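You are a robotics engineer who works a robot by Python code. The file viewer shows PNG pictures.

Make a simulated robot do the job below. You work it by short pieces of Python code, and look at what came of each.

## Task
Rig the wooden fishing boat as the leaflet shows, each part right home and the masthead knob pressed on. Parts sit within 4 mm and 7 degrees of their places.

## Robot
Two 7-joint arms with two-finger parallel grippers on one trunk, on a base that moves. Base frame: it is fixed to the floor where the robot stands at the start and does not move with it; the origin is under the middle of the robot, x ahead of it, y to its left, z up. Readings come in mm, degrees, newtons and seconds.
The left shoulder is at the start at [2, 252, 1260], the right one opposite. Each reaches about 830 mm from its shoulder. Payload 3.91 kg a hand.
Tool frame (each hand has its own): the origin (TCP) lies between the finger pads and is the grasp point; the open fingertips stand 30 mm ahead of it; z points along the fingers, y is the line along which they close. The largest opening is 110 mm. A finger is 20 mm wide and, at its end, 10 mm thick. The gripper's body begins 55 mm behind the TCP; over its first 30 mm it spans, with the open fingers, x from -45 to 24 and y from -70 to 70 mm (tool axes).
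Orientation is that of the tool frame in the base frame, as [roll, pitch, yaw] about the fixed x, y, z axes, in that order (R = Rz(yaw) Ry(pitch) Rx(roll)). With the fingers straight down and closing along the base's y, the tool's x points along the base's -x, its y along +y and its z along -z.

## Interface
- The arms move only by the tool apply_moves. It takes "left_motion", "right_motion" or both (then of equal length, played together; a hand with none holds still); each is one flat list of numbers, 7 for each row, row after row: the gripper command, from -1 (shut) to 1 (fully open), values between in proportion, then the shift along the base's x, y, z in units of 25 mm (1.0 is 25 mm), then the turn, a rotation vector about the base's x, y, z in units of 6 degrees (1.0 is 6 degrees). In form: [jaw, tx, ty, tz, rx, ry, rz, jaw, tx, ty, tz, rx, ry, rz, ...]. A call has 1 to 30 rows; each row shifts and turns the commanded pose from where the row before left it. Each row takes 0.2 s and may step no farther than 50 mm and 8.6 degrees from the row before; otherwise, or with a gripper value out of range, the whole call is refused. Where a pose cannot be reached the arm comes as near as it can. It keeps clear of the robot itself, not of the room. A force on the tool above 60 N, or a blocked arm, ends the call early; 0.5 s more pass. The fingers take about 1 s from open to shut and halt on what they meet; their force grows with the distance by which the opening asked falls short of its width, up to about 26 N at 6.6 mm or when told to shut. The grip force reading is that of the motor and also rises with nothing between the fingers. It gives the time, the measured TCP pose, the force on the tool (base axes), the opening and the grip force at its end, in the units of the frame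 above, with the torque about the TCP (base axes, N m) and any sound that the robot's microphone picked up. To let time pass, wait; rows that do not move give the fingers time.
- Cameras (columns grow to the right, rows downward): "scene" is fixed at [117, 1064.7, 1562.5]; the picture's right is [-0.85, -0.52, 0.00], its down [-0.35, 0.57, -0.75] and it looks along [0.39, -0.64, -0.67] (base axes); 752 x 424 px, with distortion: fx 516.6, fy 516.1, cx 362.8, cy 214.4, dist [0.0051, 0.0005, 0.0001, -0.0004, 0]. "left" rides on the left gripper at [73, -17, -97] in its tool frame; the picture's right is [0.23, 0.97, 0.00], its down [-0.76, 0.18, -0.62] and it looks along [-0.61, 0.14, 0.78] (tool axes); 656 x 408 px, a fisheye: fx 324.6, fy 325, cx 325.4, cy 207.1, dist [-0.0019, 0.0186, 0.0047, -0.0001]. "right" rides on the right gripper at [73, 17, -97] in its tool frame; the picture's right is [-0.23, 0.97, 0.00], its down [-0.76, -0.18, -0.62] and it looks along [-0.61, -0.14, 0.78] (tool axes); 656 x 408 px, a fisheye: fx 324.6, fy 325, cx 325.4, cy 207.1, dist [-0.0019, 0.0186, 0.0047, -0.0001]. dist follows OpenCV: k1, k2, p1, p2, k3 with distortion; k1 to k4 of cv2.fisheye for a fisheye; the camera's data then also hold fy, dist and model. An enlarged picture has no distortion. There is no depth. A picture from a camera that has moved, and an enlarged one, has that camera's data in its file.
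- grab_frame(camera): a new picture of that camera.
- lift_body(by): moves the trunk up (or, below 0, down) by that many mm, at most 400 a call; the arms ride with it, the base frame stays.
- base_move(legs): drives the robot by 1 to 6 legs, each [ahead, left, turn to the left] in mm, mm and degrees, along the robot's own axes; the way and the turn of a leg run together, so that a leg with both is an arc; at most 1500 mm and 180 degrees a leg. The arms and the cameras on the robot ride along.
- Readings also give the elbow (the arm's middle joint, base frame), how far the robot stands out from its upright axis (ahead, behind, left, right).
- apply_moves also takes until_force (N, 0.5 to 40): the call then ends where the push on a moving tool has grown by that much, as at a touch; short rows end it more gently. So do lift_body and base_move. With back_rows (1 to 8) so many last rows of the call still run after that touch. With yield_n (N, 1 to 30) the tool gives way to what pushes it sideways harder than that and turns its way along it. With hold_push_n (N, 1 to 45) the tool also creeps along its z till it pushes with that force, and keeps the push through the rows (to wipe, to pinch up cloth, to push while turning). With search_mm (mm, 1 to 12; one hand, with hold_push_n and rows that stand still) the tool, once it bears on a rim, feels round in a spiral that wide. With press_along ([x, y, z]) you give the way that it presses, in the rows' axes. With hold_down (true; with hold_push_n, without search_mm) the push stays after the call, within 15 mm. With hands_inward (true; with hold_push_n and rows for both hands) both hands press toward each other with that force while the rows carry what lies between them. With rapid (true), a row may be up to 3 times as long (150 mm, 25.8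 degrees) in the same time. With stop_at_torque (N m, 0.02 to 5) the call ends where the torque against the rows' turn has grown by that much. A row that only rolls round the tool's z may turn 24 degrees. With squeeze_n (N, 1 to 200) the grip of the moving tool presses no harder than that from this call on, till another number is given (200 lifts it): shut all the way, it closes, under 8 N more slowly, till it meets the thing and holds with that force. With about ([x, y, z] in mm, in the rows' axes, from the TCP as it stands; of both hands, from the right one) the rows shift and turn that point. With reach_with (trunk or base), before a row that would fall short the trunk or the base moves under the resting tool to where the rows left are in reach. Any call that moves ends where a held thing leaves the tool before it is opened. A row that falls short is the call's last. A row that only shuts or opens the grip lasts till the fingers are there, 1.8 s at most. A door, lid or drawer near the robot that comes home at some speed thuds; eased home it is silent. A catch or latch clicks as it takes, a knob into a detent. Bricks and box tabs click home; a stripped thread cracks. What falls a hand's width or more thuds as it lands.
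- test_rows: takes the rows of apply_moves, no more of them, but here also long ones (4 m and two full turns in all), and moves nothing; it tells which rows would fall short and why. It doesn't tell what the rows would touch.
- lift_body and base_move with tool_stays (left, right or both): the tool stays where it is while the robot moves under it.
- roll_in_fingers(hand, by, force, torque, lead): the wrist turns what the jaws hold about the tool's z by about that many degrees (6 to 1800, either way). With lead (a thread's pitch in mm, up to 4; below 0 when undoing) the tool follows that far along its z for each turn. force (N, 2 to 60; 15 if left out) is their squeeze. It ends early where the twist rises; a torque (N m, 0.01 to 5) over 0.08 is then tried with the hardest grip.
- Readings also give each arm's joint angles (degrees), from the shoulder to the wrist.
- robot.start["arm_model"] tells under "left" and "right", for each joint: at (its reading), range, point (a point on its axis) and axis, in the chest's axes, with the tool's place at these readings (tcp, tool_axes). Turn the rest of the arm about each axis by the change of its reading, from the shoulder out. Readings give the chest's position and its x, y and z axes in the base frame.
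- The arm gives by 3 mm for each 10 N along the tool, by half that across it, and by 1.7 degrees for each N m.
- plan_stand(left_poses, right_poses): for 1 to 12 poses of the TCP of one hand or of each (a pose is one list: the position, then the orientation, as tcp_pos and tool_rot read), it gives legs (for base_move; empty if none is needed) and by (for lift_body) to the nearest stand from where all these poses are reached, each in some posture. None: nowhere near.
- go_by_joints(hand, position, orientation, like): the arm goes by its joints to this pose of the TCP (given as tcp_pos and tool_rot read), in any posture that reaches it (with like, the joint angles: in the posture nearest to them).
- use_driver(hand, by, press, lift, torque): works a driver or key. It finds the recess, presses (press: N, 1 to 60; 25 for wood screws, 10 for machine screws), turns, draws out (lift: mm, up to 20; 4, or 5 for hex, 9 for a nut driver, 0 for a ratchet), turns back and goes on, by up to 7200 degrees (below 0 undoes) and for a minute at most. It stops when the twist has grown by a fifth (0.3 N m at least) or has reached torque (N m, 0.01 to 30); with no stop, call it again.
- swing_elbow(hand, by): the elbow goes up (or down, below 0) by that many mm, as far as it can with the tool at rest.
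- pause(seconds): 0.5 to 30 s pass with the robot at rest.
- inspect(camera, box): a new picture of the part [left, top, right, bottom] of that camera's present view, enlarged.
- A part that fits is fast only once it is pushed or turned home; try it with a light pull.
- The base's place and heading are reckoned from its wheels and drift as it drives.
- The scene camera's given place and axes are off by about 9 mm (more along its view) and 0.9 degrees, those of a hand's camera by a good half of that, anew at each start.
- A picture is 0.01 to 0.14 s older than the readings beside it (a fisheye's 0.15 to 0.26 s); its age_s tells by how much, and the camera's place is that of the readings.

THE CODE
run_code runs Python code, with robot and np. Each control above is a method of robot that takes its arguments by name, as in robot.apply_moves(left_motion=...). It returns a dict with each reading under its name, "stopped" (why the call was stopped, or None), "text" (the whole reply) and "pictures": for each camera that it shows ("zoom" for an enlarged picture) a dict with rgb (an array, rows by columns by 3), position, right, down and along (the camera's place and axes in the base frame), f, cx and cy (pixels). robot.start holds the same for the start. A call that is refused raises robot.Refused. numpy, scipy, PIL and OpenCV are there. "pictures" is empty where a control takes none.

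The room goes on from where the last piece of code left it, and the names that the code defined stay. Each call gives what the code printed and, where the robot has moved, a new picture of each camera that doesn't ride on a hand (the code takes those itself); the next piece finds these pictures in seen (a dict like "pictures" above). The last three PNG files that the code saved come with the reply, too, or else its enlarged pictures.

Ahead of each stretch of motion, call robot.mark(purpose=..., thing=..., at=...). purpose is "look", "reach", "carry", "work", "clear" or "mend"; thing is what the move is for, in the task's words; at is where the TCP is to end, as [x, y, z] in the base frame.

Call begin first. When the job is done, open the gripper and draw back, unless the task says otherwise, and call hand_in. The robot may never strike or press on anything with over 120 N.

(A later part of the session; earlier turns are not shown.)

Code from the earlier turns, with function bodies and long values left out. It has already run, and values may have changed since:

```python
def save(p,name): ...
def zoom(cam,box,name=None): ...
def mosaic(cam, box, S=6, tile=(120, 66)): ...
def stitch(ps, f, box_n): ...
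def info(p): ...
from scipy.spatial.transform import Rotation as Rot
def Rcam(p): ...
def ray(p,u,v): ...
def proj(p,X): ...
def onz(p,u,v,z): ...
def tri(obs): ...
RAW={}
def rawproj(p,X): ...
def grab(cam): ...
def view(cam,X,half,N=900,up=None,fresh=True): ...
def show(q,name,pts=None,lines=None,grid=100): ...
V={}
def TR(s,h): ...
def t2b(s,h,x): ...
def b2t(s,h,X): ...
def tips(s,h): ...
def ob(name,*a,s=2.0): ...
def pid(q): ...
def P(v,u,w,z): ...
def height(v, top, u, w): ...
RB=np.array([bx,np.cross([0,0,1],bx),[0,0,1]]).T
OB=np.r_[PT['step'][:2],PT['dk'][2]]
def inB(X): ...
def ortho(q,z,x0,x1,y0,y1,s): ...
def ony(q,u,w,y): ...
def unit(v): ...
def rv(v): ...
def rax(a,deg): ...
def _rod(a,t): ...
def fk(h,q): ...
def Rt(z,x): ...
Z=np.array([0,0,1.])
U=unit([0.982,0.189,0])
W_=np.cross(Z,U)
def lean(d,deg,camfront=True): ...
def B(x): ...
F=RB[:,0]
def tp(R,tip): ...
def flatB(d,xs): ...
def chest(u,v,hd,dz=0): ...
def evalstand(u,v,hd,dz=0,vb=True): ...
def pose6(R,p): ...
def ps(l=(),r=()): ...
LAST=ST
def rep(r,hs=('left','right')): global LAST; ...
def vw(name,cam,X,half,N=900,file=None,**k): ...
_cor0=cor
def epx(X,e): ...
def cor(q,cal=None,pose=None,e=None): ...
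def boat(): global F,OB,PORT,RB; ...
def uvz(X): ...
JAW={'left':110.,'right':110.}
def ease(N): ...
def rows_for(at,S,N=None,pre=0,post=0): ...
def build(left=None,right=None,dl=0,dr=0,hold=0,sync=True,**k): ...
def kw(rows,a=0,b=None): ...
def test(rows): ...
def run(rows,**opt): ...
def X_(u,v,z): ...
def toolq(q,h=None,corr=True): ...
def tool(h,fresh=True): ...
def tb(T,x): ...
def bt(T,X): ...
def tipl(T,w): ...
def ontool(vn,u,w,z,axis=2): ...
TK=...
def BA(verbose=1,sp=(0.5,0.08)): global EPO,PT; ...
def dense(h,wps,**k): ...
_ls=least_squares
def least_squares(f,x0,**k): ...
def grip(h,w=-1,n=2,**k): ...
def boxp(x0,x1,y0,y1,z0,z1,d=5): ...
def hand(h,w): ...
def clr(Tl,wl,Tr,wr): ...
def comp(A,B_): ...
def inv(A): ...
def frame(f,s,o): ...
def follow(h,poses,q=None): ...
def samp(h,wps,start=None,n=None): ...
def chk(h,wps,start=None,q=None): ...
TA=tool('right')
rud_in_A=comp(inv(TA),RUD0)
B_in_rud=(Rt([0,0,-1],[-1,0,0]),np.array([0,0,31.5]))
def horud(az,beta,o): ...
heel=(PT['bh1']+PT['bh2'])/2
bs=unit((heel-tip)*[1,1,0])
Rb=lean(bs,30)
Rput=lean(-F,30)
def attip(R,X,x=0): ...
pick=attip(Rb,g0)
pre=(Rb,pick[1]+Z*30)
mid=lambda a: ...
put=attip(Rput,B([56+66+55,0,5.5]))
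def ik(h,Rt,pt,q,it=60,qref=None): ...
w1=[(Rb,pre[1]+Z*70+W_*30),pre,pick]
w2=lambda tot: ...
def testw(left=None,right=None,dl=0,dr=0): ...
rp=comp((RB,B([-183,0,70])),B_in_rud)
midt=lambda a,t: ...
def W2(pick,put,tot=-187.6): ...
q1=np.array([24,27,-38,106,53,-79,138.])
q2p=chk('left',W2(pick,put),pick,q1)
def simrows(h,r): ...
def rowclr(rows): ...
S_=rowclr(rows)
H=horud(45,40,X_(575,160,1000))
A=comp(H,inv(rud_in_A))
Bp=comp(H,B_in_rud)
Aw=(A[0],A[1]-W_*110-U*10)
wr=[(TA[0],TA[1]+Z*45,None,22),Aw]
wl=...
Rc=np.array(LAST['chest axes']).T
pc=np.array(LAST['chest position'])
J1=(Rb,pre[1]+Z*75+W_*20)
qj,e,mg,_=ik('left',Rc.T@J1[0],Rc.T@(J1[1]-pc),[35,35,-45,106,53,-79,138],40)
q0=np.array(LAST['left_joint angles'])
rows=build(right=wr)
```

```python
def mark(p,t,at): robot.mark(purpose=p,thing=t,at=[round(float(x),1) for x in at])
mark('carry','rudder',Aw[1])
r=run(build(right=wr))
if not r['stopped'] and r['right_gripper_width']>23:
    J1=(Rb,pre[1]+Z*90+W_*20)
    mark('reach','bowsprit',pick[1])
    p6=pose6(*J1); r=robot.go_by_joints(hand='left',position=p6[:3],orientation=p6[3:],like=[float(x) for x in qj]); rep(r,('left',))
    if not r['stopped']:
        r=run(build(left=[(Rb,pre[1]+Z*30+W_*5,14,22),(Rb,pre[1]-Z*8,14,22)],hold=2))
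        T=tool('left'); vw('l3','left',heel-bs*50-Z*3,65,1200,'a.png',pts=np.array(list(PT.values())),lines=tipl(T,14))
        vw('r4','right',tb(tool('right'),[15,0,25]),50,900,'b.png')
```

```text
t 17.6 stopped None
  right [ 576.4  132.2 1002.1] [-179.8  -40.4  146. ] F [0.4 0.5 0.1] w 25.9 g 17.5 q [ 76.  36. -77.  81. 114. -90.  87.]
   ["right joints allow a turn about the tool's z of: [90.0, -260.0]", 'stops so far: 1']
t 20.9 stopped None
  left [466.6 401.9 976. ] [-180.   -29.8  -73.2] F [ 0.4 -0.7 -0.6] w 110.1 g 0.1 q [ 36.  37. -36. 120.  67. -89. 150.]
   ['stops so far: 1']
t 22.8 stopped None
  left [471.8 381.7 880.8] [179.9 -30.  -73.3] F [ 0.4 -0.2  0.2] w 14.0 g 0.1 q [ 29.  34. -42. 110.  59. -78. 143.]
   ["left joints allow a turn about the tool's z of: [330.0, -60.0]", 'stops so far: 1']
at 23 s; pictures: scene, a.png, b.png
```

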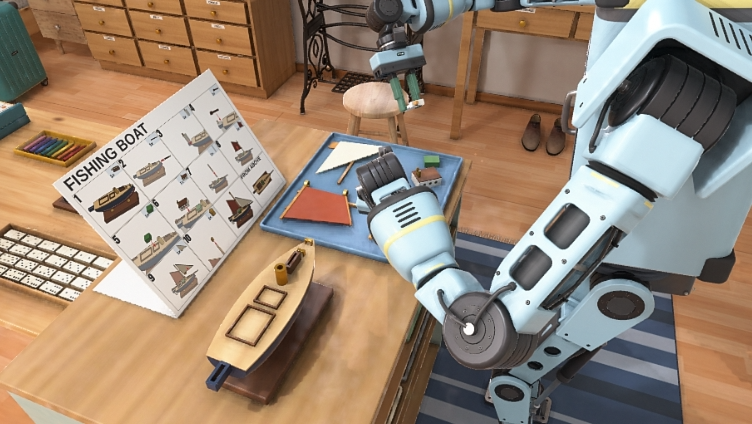

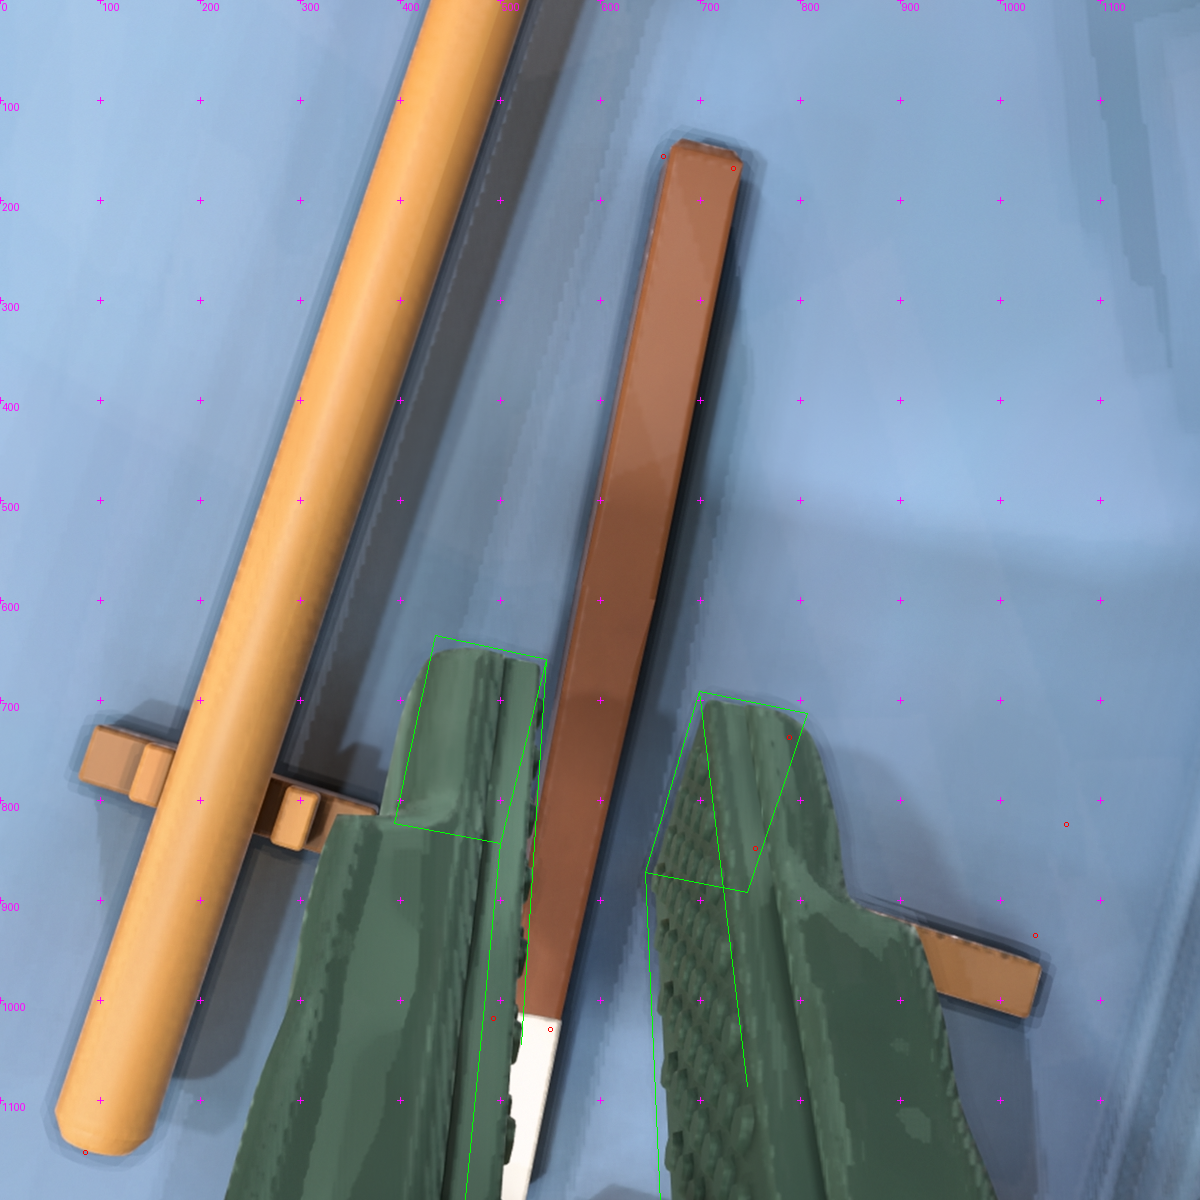

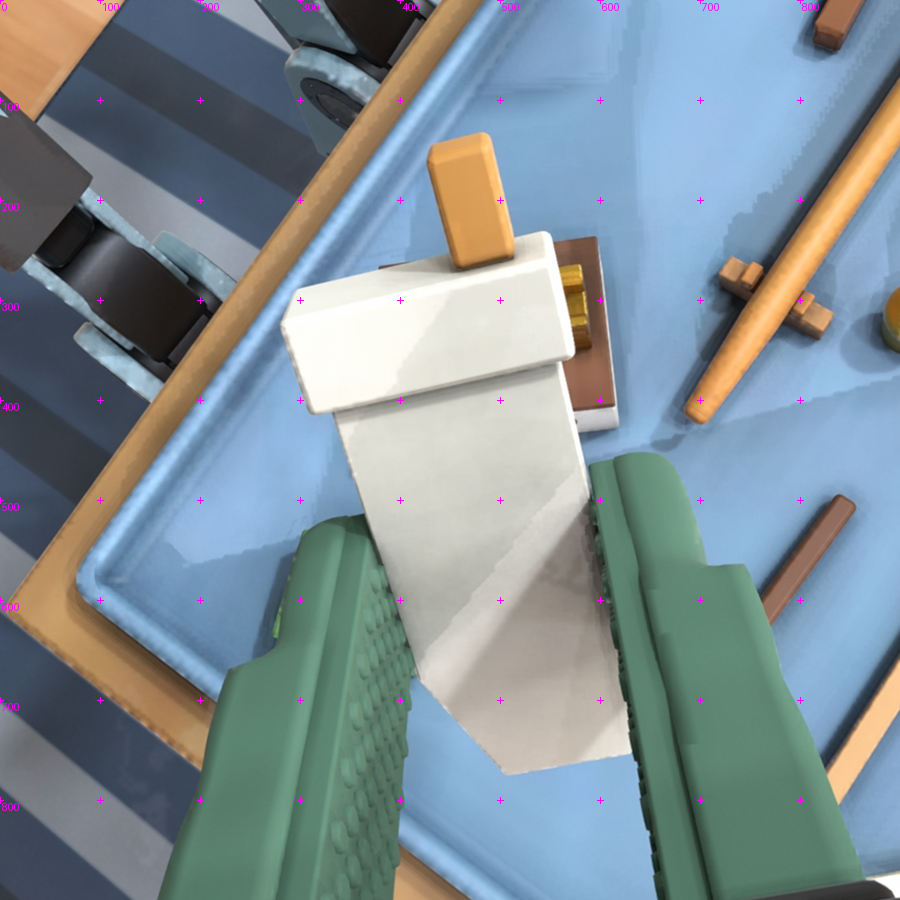

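```python
allp=np.array(list(PT.values()))
vw('l3m','left',X_(680,250,835),80,1100,'a.png',pts=allp)
vw('l3k','left',X_(590,200,835),60,1000,'b.png',pts=allp)
save(RAW['left'],'c.png')
```

```text
at 23 s; pictures: a.png, b.png, c.png
```

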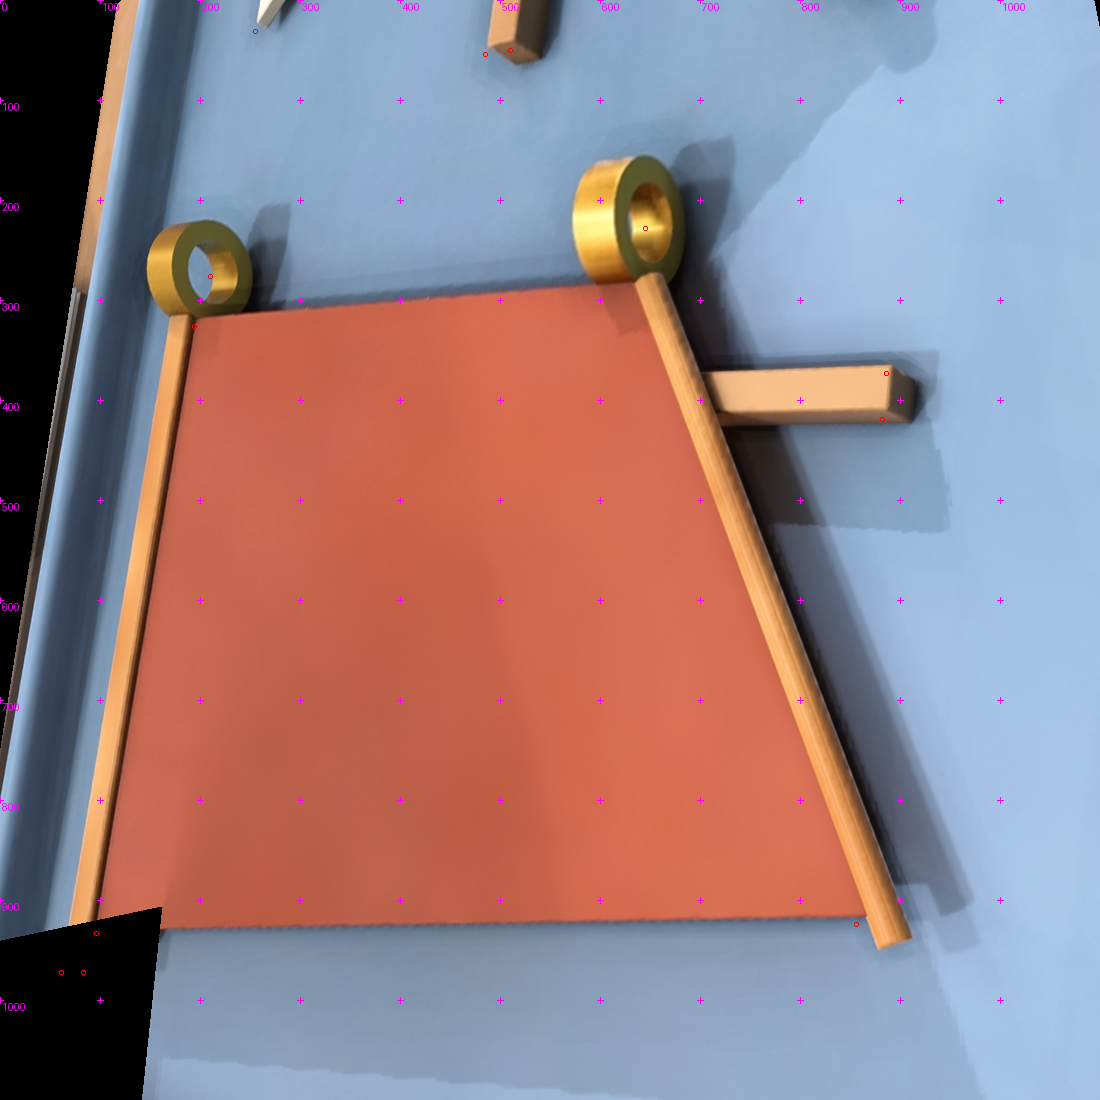

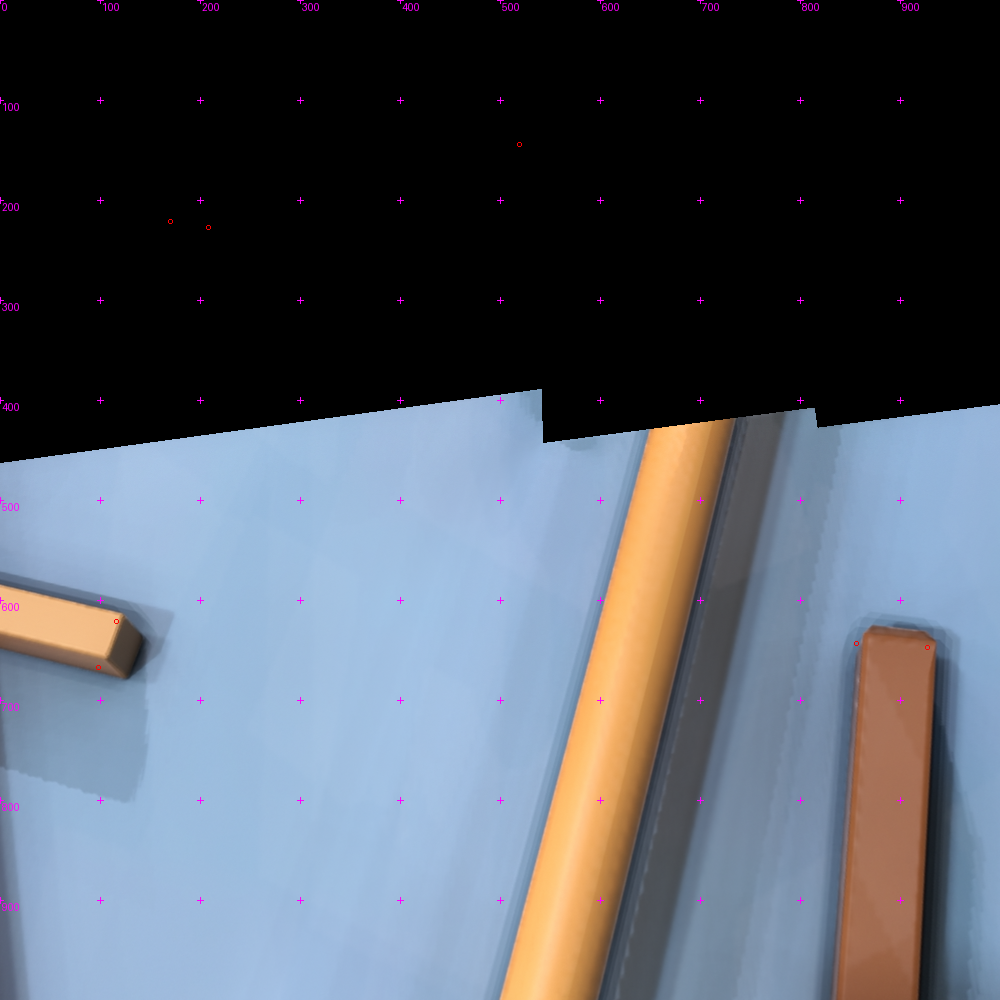

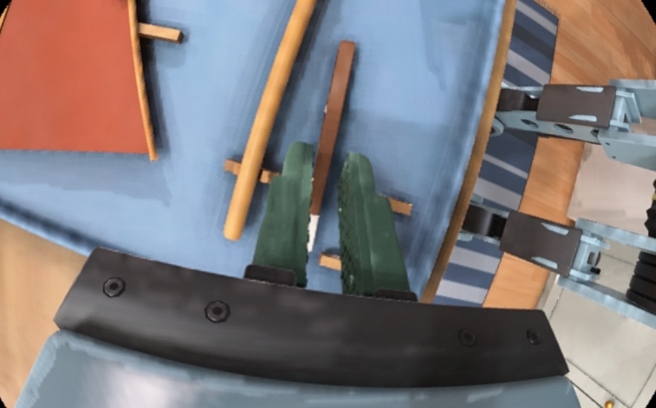

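```python
L='l3m'
ob('ringG',L,650,222);ob('ringB',L,212,269);ob('peak',L,867,915);ob('mb1',L,893,365);ob('mb2',L,888,410);ob('mtack',L,196,319);ob('jb21',L,488,46);ob('jb22',L,513,41)
ob('bh1','l3',670,149,s=3);ob('bh2','l3',743,163,s=3);ob('bw2','l3',560,1020,s=3)
ob('rbt1','l3',1041,965,'r2',848,513,s=3);ob('rbt2','l3',1026,1018,'r2',856,557,s=3)
TK+=[('l3',541,666,1,-7.0),('l3',703,702,1,7.0),('l3',655,873,-1,7.0)]
BA(1); boat()
for n in ['bw1','bw2','bw3','bw4','bh1','bh2','mb1','rbt1','rbt2','step']: print(n,uvz(PT[n]))
FL=np.mean([height('s_tray2',PT['cD'],454,620),height('s_tray2',PT['H4'],517,361),height('s_main',PT['jb11'],812,353),height('s_tray1',PT['bw4'],471,638)]); print('floor',FL)
T=tool('left'); print(uvz(tb(T,[0,0,30])),uvz(tb(T,[-10,0,30])))
zt=PT['bh1'][2]
for u,w in [(670,149),(743,163),(578,588),(655,600),(551,730),(621,745),(560,1020)]: print(uvz(P('l3',u,w,zt-0.7*(w>590)-1.0*(w>1000))))
for u,w in [(378,808),(321,790)]: print('chock',uvz(P('l3',u,w,831.5)))
for u,w in [(511,597),(525,639)]: print('batten',uvz(P('r2',u,w,PT['rbt1'][2])))
```

```text
scene [ 7.81  4.44 -4.56  0.46 -0.85  0.21] sd [1.16 1.1  1.6  0.07 0.07 0.09]
left [-0.42 -2.67  1.46 -0.14 -0.02 -0.09] sd [0.29 0.28 0.32 0.1  0.1  0.07]
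right [ -1.66   0.59 -10.07   0.26  -0.23   0.33] sd [0.26 0.29 0.35 0.1  0.08 0.07]
EPO [ 0.85  0.09 -0.07] rms 0.5311800247998789 tips 0.6660082993937321
left [ 235.3  450.  1239.1] [-0.14  0.02 -0.36 -0.03  0.04 -0.07]
left [ 281.7  684.2 1238.2] [-0.23 -0.05  0.28  0.   -0.    0.03]
left [491.8 372.9 999.5] [ 0.3   0.73  0.19  0.07  0.03 -0.01]
right [ 358.1   20.4 1181.2] [ 0.25  0.02  0.32  0.01 -0.06  0.02]
right [431.8 321.3 993.6] [-0.24 -0.49 -0.02 -0.02  0.03 -0.  ]
right [ 481.6  284.4 1182.7] [-0.54 -0.18 -1.05 -0.07  0.12  0.03]
mb1 [578.7 338.2 830.5] [[1.0, 1.0], [-1.0, 1.0], [6.0, 1.0], [1.0, 0.0], [-0.0, -2.0], [-0.0, -1.0]]
boat [526.28 657.66 918.41] -80.85072572289032
bw1 [536.29 298.85 830.1 ]
bw2 [530.18 298.29 830.02]
bw3 [528.05 318.12 829.24]
bw4 [534.47 318.83 829.12]
bh1 [546.76 206.27 832.47]
bh2 [538.94 205.02 832.49]
mb1 [632.23 222.75 830.49]
rbt1 [481.97 278.38 831.73]
rbt2 [482.16 283.98 831.72]
step [641.12 546.34 952.45]
floor 823.9220677262451
[536.89 272.24 853.21] [536.01 280.87 848.23]
[546.86 206.3  832.47]
[538.84 205.07 832.47]
[542.11 254.73 832.47]
[533.85 253.35 831.77]
[540.29 269.78 831.77]
[532.76 269.08 831.77]
[530.24 298.24 830.77]
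chock [554.99 282.77 831.5 ]
chock [561.12 282.72 831.5 ]
batten [521.64 278.1  831.73]
batten [521.64 283.51 831.73]
at 23 s; pictures: none, as the robot has not moved
```

```python
heel=(PT['bh1']+PT['bh2'])/2; tip=(PT['bw3']+PT['bw4'])/2; bs=unit((heel-tip)*[1,1,0]); Rb=lean(bs,30)
g0=heel-bs*56.5; g0[2]=824.4+5; pick=attip(Rb,g0); print(uvz(g0))
mark('reach','bowsprit',pick[1])
r=run(build(left=[(Rb,pick[1]+Z*12,14),(Rb,pick[1],14)],v=6,rnd=0.8),until_force=4)
T=tool('left'); print(uvz(tb(T,[0,0,30])),uvz(tb(T,[-10,0,30])))
if not r['stopped']:
    grip('left',n=2)
    T=tool('left'); vw('l4','left',tb(T,[25,0,45]),50,1100,'a.png',pts=np.array(list(PT.values())),lines=tipl(T,LAST['left_gripper_width']))
```

```text
[537.08 261.85 829.4 ]
t 24.5 stopped None
  left [474.8 372.2 856.6] [-179.9  -30.5  -73.3] F [0.4 0.7 0.2] w 14.0 g 0.1 q [ 28.  32. -43. 107.  57. -75. 141.]
   ["left joints allow a turn about the tool's z of: [330.0, -60.0]", 'stops so far: 1']
[536.84 261.15 828.7 ] [535.96 269.73 823.63]
t 25.2 stopped None
  left [474.8 372.1 856.6] [-179.9  -30.5  -73.2] F [-0.1  0.4  0.1] w 6.3 g 25.8 q [ 28.  32. -43. 107.  57. -75. 141.]
   ["left joints allow a turn about the tool's z of: [330.0, -60.0]", 'stops so far: 1']
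at 25 s; pictures: scene, a.png
```

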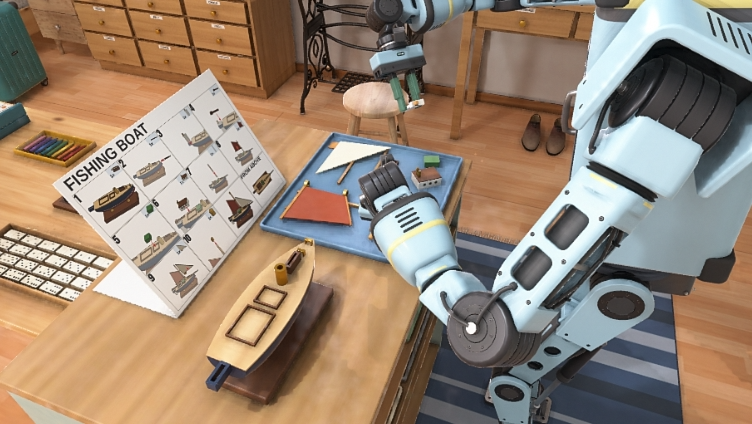

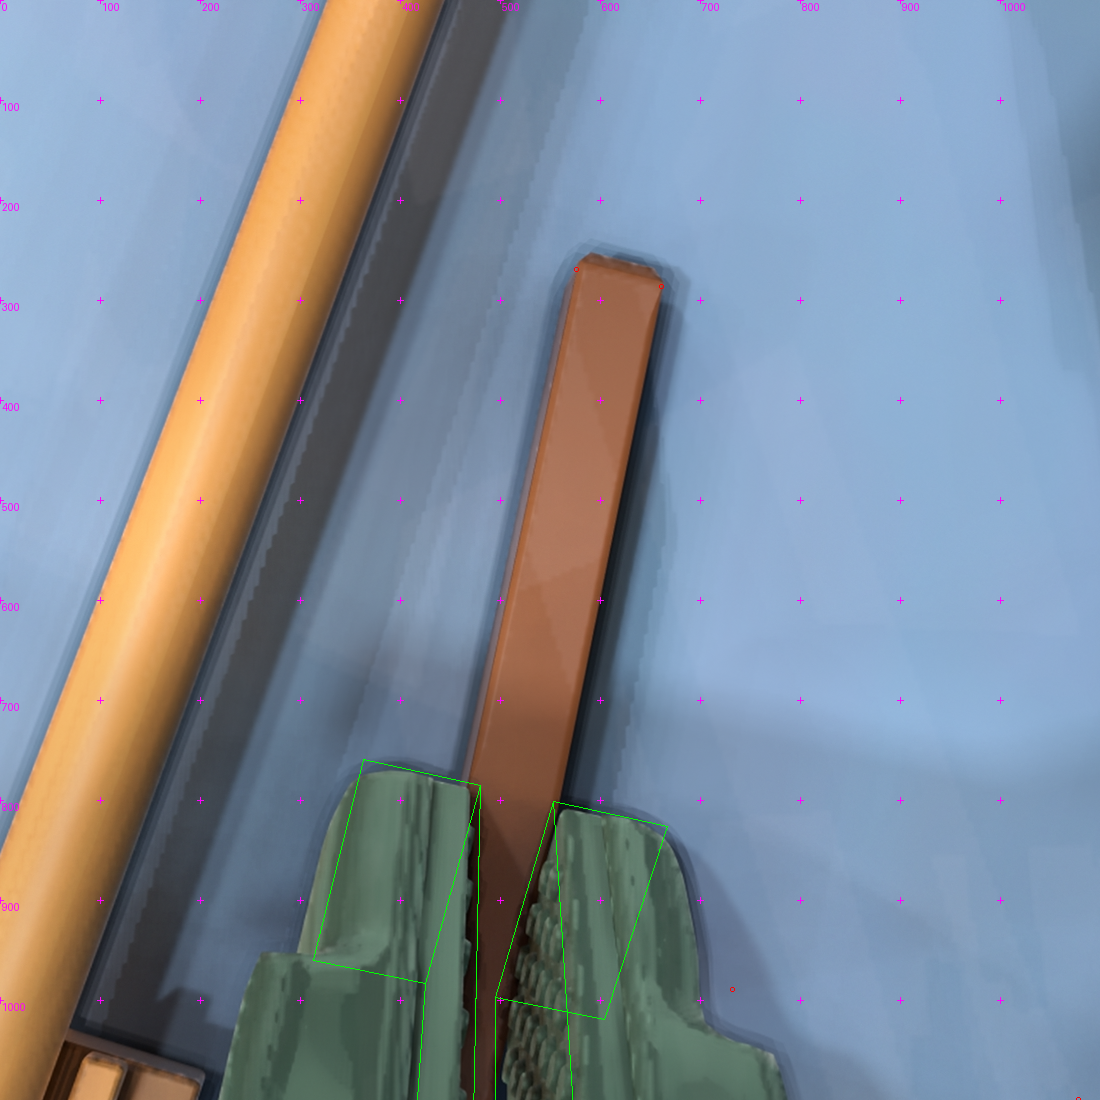

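```python
T=tool('left')
h1,h2=P('l4',579,263,832.5),P('l4',662,281,832.5); m1,m2=P('l4',474,750,831.8),P('l4',567,770,831.8)
hc=(h1+h2)/2-Z*4; ax=unit(hc-((m1+m2)/2-Z*4)); print(np.linalg.norm(h1-h2),np.linalg.norm(m1-m2),uvz(hc),uvz(ax))
BS0=frame(-ax,Z,hc+ax*1.0)   # f: heel->tip, origin at the heel's end face
bs_in=comp(inv(T),BS0); print(bs_in)
def place(part_in,Tpart): return comp(Tpart,inv(part_in))
put=place(bs_in,(RB,B([113,0,5.0])))
pk=T
wps=[(pk[0],pk[1]+Z*45,None,25),(midt(-62,12),pk[1]+Z*125+U*25+W_*10),(midt(-125,10),put[1]+Z*45-U*30-W_*15),(put[0],put[1]+Z*18+F*5),(put[0],put[1],None,10)]
rows=build(left=wps,hold=2); test(rows); S_=rowclr(rows)
for s in S_['left'][::2]: 
    Tp=comp(s[:2],bs_in); print(inB(Tp[1]),inB(tb(Tp,[114,0,0])),round(tb(s[:2],hand('left',7))[:,2].min()))
```

```text
7.744168273788249 8.192615478310863 [542.91 205.03 828.5 ] [ 0.11 -0.99  0.02]
(array([[-0.87,  0.01,  0.49],
       [ 0.01,  1.  , -0.  ],
       [-0.49,  0.  , -0.87]]), array([49.32, -0.31, 59.21]))
33 rows: every row is in reach
hand clearance [187, 187, 186, 182, 174, 166, 160, 157, 156, 157, 163, 163, 166, 172, 179, 183, 185, 184, 181, 177, 172, 169, 161, 151, 141, 134, 131, 129, 128, 130, 130, 130, 130]
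[345.13 -87.61 -82.13] [ 232.26 -103.55  -83.91] 831
[344.23 -91.44 -46.02] [230.41 -97.83 -45.16] 869
[ 339.33 -101.24  -28.35] [227.19 -82.49 -19.99] 891
[ 329.58 -110.93  -14.98] [226.52 -65.35   2.28] 909
[ 315.84 -118.12   -1.37] [228.86 -49.17  24.64] 928
[ 297.11 -121.32   10.71] [231.84 -33.79  43.48] 944
[ 270.67 -118.98   16.7 ] [230.66 -18.2   51.9 ] 952
[ 240.6  -112.04   20.03] [228.21  -4.63  56.16] 956
[ 210.16 -100.98   23.35] [226.17   5.63  60.43] 960
[181.56 -86.61  26.06] [224.93  12.11  63.07] 962
[159.74 -71.84  26.09] [228.28  13.51  57.92] 959
[143.39 -55.28  25.  ] [233.02  11.32  47.94] 952
[130.29 -35.41  24.28] [235.02   7.49  37.95] 946
[121.22 -13.65  23.15] [233.91   2.86  28.02] 940
[115.66  -0.16  14.46] [229.65   0.03  14.51] 929
[113.   0.   5.] [227.   0.   5.] 920
[113.   0.   5.] [227.   0.   5.] 920
at 25 s; pictures: scene
```

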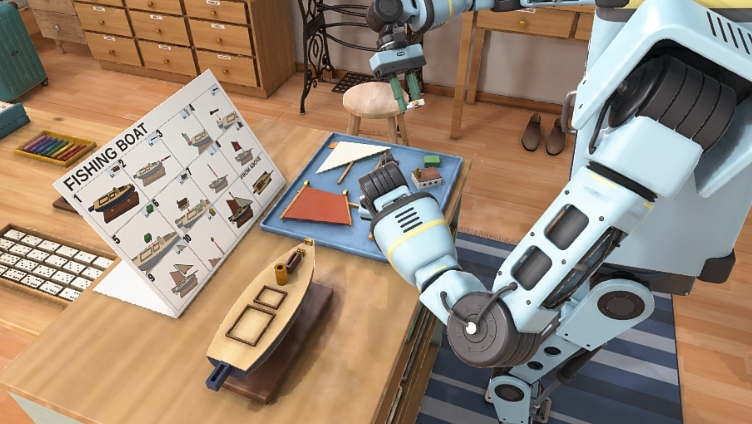

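```python
def run(rows,**opt):
    N=len(next(iter(rows.values()))); mv=max(int(np.max(np.nonzero(np.abs(r[:,1:]).sum(1)>1e-9)[0],initial=0))+1 for r in rows.values())
    if N>30 and mv<=30: cuts=[0,30,N]
    else: cuts=np.linspace(0,N,int(np.ceil(N/30))+1).round().astype(int)
    for a,b in zip(cuts[:-1],cuts[1:]):
        r=robot.apply_moves(**kw(rows,a,b),**opt)
        for h in rows: JAW[h]=(rows[h][b-1,0]+1)*55
        if r['stopped']: break
    rep(r,tuple(rows)); return r
rows=build(left=wps,hold=2,w=8.4); print(len(rows['left']))
mark('carry','bowsprit',put[1]); r=run(rows)
def box(T,x0,x1,y0,y1,z0,z1):
    c=lambda x,y,z: tb(T,[x,y,z])
    return [[c(x,y0,z0),c(x,y1,z0),c(x,y1,z1),c(x,y0,z1),c(x,y0,z0)] for x in (x0,x1)]+[[c(x0,y,z),c(x1,y,z)] for y in (y0,y1) for z in (z0,z1)]
T=tool('left'); Tp=comp(T,bs_in); print(inB(Tp[1]),inB(tb(Tp,[114,0,0])))
allp=np.array(list(PT.values()))
vw('l5','left',B([110,0,6]),35,1100,'a.png',pts=allp,lines=box(Tp,1,49,-4,4,-4,4))
vw('s5','scene',B([110,0,6]),45,900,'b.png',pts=allp,lines=box(Tp,1,49,-4,4,-4,4))
save(grab('right'),'c.png')
```

```text
31
t 31.7 stopped None
  left [555.1 475.7 951.6] [179.9 -29.6  99.1] F [ 0.5  0.1 -0.3] w 6.2 g 25.6 q [  87.   24. -101.   87.   69. -102.  -26.]
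   ["left joints allow a turn about the tool's z of: [150.0, -200.0]", 'stops so far: 1']
[113.2   -0.73   4.26] [227.19  -0.34   4.13]
at 32 s; pictures: scene, a.png, b.png, c.png
```

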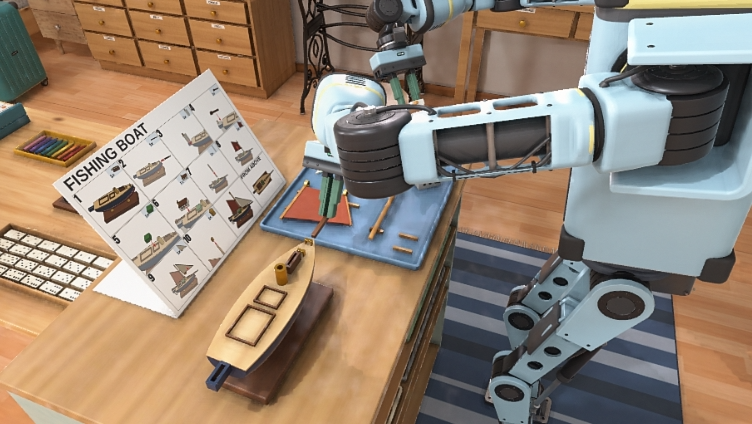

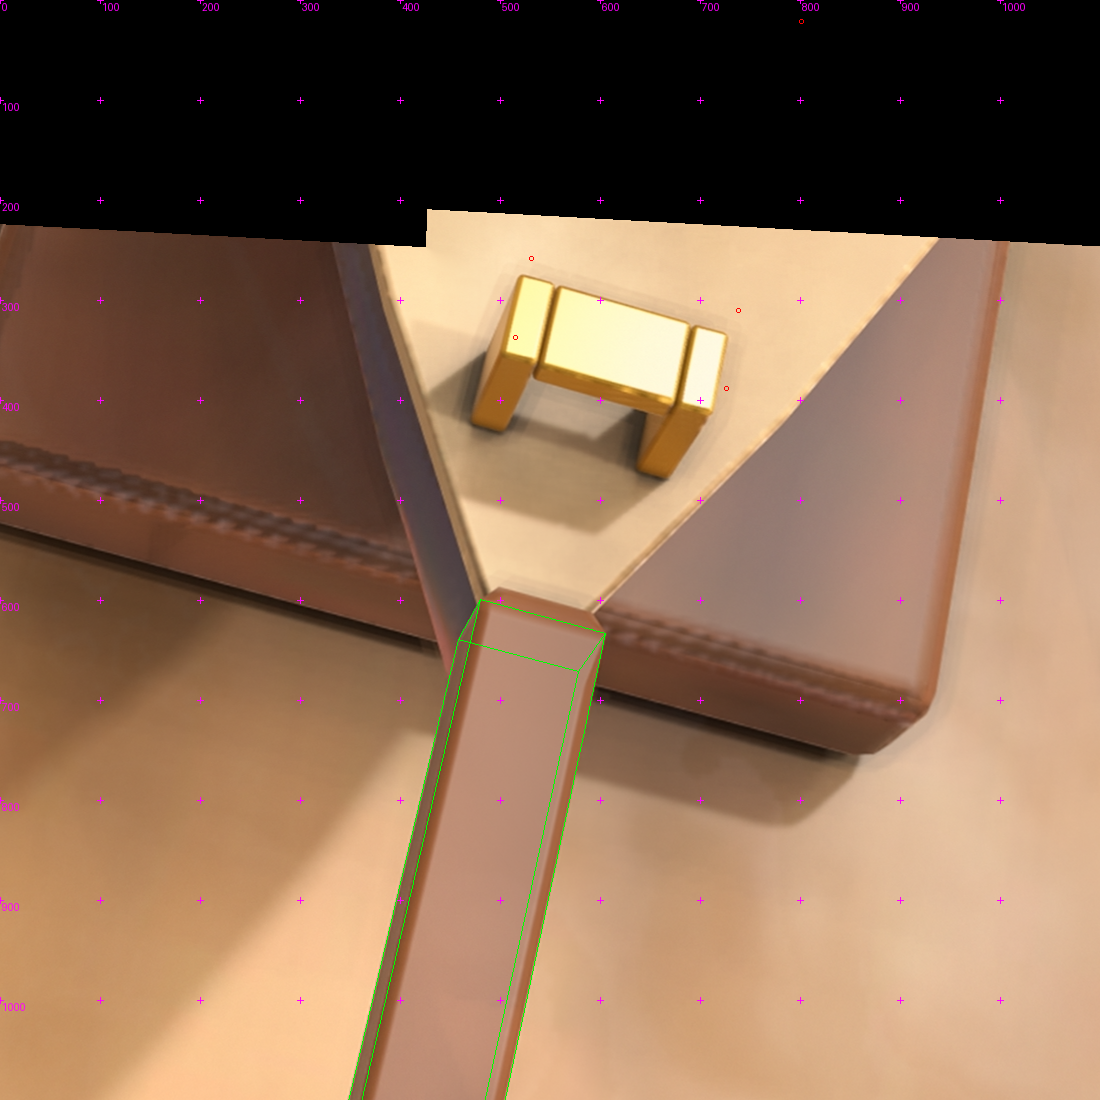

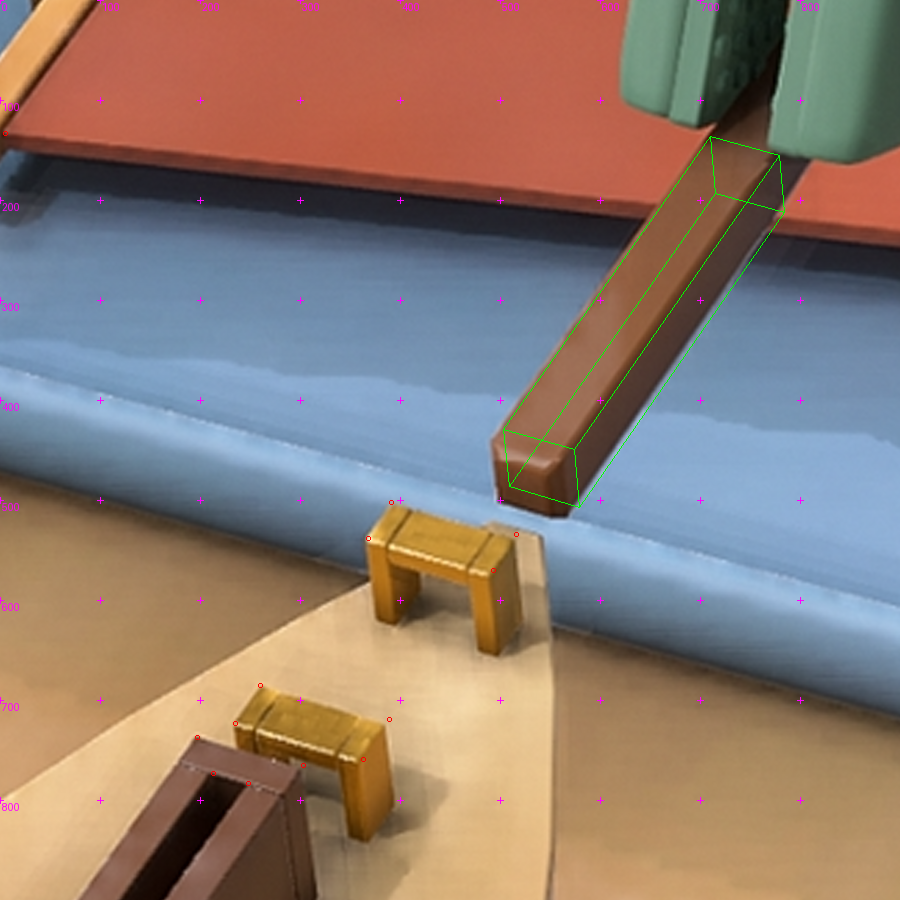

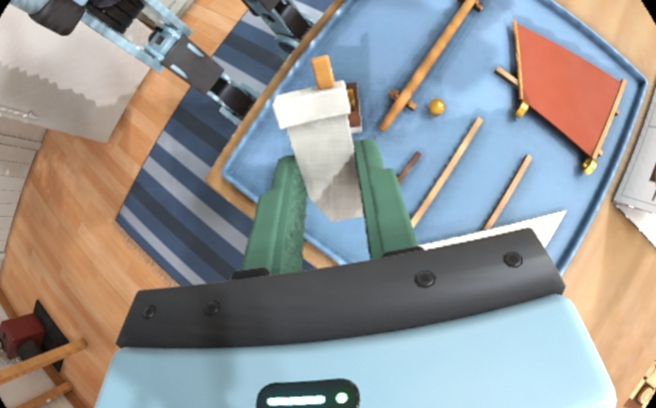

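```python
def reg(h,part_in,ow=(),op=(),ol=(),sh=(1.5,0.15),sp=(0.4,0.6),vb=True,T0=None):
    """ow: (view,u,v,X world); op: (view,u,v,x part); ol: (view,u,v,xa,xb part line). Hand h pose and in-hand pose are both refined."""
    T0=T0 or toolq(RAW[h],h,corr=False); sp=np.repeat(sp,3) if len(sp)==2 else np.array(sp)
    oth={V[o[0]]['cam'] for o in list(ow)+list(op)+list(ol)}-{'scene',h}
    def un(x):
        dR=rv(np.radians(x[3:6])); T=(dR@T0[0],T0[1]+x[:3]); pin=comp(part_in,(rv(np.radians(x[9:12])),x[6:9])); return dR,T,pin
    def cam(v,x,dR):
        q=V[v]; p=_cor0(q,None,{})
        if q['cam']==h: p.update(position=T0[1]+x[:3]+dR@(p['position']-T0[1]),right=dR@p['right'],down=dR@p['down'],along=dR@p['along'])
        elif q['cam']!='scene': p.update(position=p['position']+x[12:15])
        return p
    def res(x):
        dR,T,pin=un(x); Tp=comp(T,pin); r=[]
        for v,u,w,X in ow: r.append((proj(cam(v,x,dR),PT[X] if isinstance(X,str) else X)-[u,w])/2.5)
        for v,u,w,xp in op: r.append((proj(cam(v,x,dR),tb(Tp,xp))-[u,w])/2.5)
        for v,u,w,a,b in ol:
            c=cam(v,x,dR); A_,B2=proj(c,tb(Tp,a)),proj(c,tb(Tp,b)); d=unit(B2-A_); e=np.array([u,w])-A_; r.append([(d[0]*e[1]-d[1]*e[0])/2.0])
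        return np.concatenate(r+[x[:6]/np.repeat(sh,3),x[6:12]/sp,x[12:]/1.5])
    s=_ls(res,np.zeros(15),loss='soft_l1',f_scale=2); dR,T,pin=un(s.x)
    if vb: print('hand corr',s.x[:6],'in-hand corr',s.x[6:12],'other',s.x[12:],'\nres px',np.round(s.fun[:-15]*2.5).astype(int).tolist())
    return T,pin,comp(T,pin)
def pB(Tp): print('part in boat: pos',inB(Tp[1]),'rot',np.degrees(Rot.from_matrix(RB.T@Tp[0]).as_rotvec()))
ow=[('l5',521,274,'ha3'),('l5',727,333,'ha4'),('l5',711,412,'ha1'),('l5',503,353,'ha2')]
op=[('l5',481,600,[1,-4,4]),('l5',605,633,[1,4,4]),('s5',493,440,[1,4,4]),('s5',567,458,[1,-4,4]),('s5',572,512,[1,-4,-4]),('s5',497,497,[1,4,-4])]
ol=[('s5',650,211,[1,4,4],[49,4,4]),('s5',775,225,[1,-4,-4],[49,-4,-4]),('l5',504,1095,[1,4,4],[49,4,4]),('l5',349,1095,[1,-4,-4],[49,-4,-4])]
T,pin,Tp=reg('left',bs_in,ow,op,ol); pB(Tp)
qq=_cor0(V['s5'])
print('hoop: deck',inB([*PT['ha3'][:2],height('s5',PT['ha3'],496,657)]),'bar underside',height('s5',(PT['ha3']+PT['ha4'])/2,430,575)-OB[2])
```

```text
hand corr [ 0.28  1.49  0.12  0.02 -0.02  0.05] in-hand corr [-0.05 -0.05 -0.14 -0.11  0.11 -0.04] other [0. 0. 0.] 
res px [-2, 3, 0, -3, 4, -4, 0, 3, -2, -1, 0, 1, 0, -3, -3, 0, -2, 4, 2, -2, -4, 3, 1, -1]
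part in boat: pos [111.71  -0.32   4.27] rot [-0.11  0.19  0.21]
hoop: deck [92.5  -6.93 -0.24] bar underside 8.843077197874095
at 32 s; pictures: none, as the robot has not moved
```

```python
def line(h,segs,dR=None,hold=1,jaw=None):
    """segs: list of (vector, nrows); dR (rotvec, deg) is spread over the first segment"""
    j=(JAW[h] if jaw is None else jaw)/55-1; rows=[]
    for i,(d,n) in enumerate(segs):
        w=np.zeros(3) if (i or dR is None) else np.asarray(dR)/n/6
        rows+=[[j,*(np.asarray(d,float)/n/25),*w]]*n
    return {h:np.array(rows+[[j,0,0,0,0,0,0]]*hold)}
bs_in=pin; x0=inB(Tp[1])
mark('work','bowsprit',T[1]-F*(x0[0]-56))
rows=line('left',[(RB@[100-x0[0],-x0[1],4.3-x0[2]],4),(-F*6,5),(-F*22,6),(-F*6,4),(-F*6.5,3)],hold=2)
r=run(rows,until_force=2.5)
T=tool('left'); Tp=comp(T,bs_in); pB(Tp)
vw('l6','left',B([90,0,6]),35,1100,'a.png',pts=allp,lines=box(Tp,1,49,-4,4,-4,4))
vw('s6','scene',B([85,0,6]),45,900,'b.png',pts=allp,lines=box(Tp,1,49,-4,4,-4,4))
```

```text
t 37.2 stopped None
  left [547.6 525.7 951.2] [-180.   -29.7   99.1] F [0.2 0.1 0.4] w 6.2 g 26.5 q [  88.   31. -102.   90.   68.  -99.  -29.]
   ["left joints allow a turn about the tool's z of: [140.0, -210.0]", 'stops so far: 1']
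part in boat: pos [61.58  0.88  4.69] rot [-0.03  0.11  0.22]
at 37 s; pictures: scene, a.png, b.png
```

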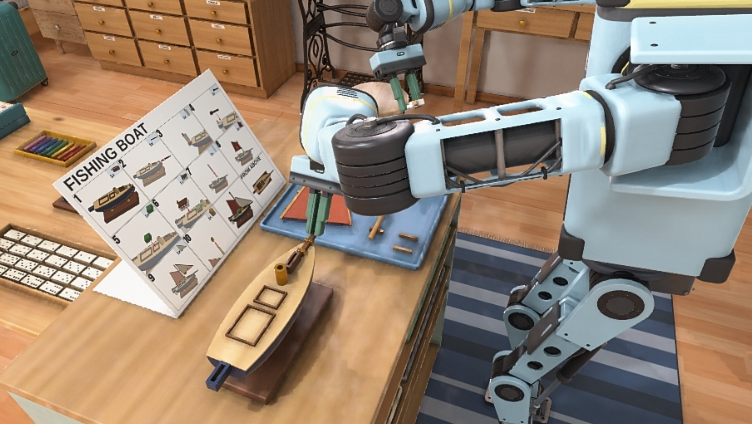

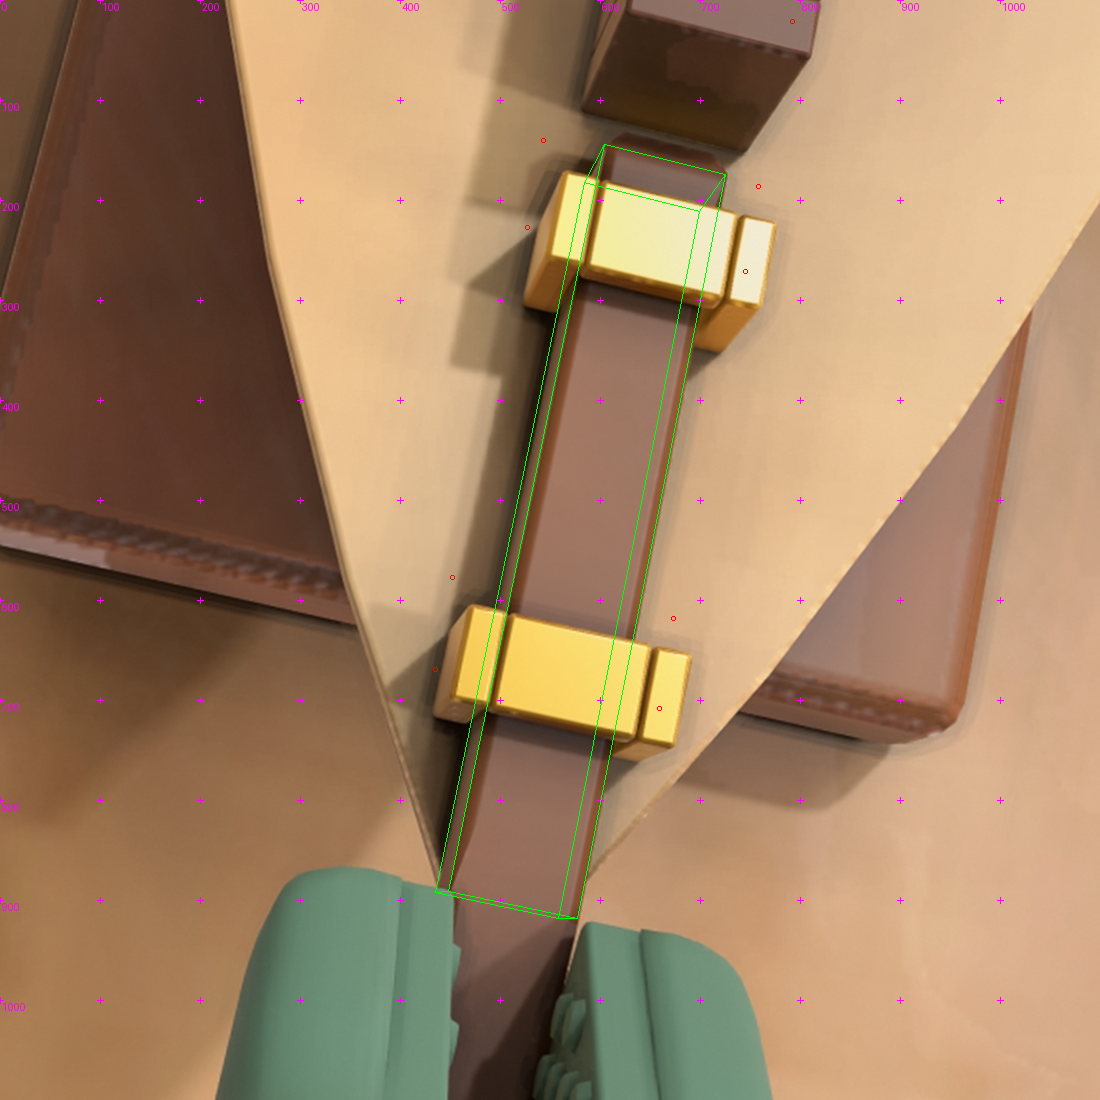

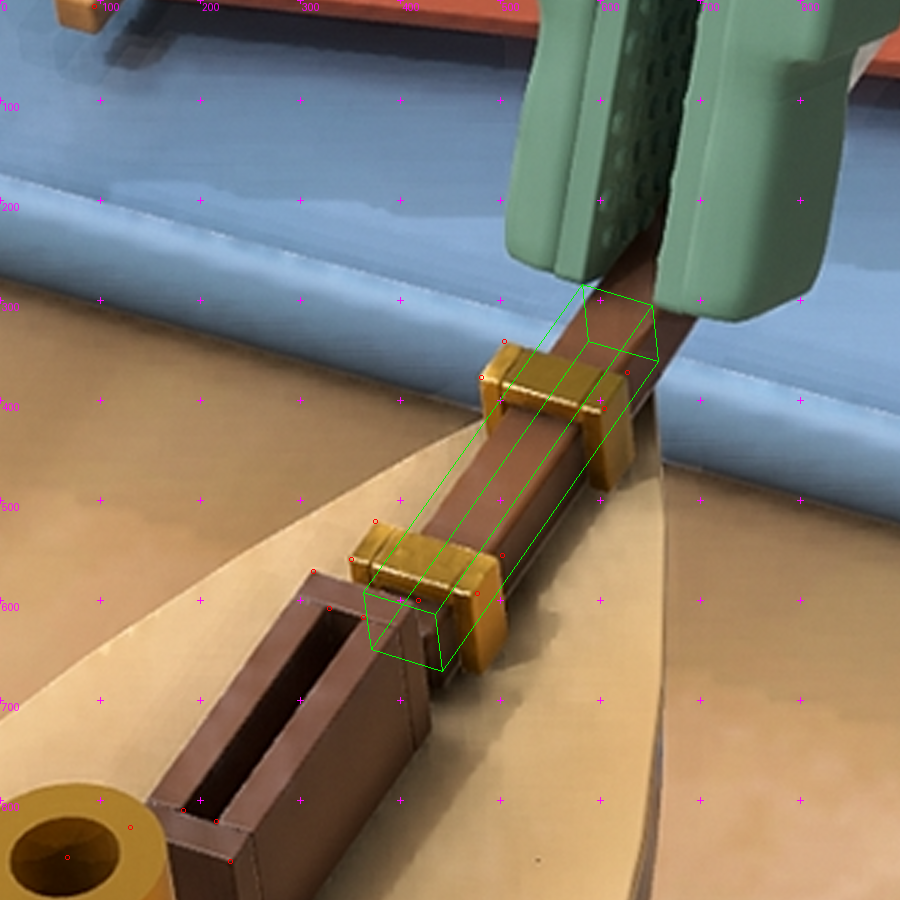

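```python
r=run(line('left',[(-F*2.5,2),(-F*2.8,7)],hold=2),until_force=1.5)
T=tool('left'); Tp=comp(T,bs_in); pB(Tp)
vw('l7','left',B([80,0,6]),35,1100,'a.png',pts=allp)
vw('s7','scene',B([75,0,6]),45,900,'b.png',pts=allp)
```

```text
t 39.5 stopped stopped in row 9 (left hand): the force on the tool changed by as much as was asked; the commanded pose now lies on the row's line, as far along as the tool got
  left [547.9 529.1 950.8] [179.9 -29.6  99.2] F [-0.7 -0.8  0.3] w 6.2 g 26.8 q [  88.   31. -102.   90.   68.  -99.  -29.]
   ["left joints allow a turn about the tool's z of: [140.0, -210.0]", 'stops so far: 1', "stopped in row 9 (left hand): the force on the tool changed by as much as was asked; the commanded pose now lies on the row's line, as far along as the tool got"]
part in boat: pos [57.39  0.08  4.91] rot [-0.07  0.04  0.18]
at 39 s; pictures: scene, a.png, b.png
```

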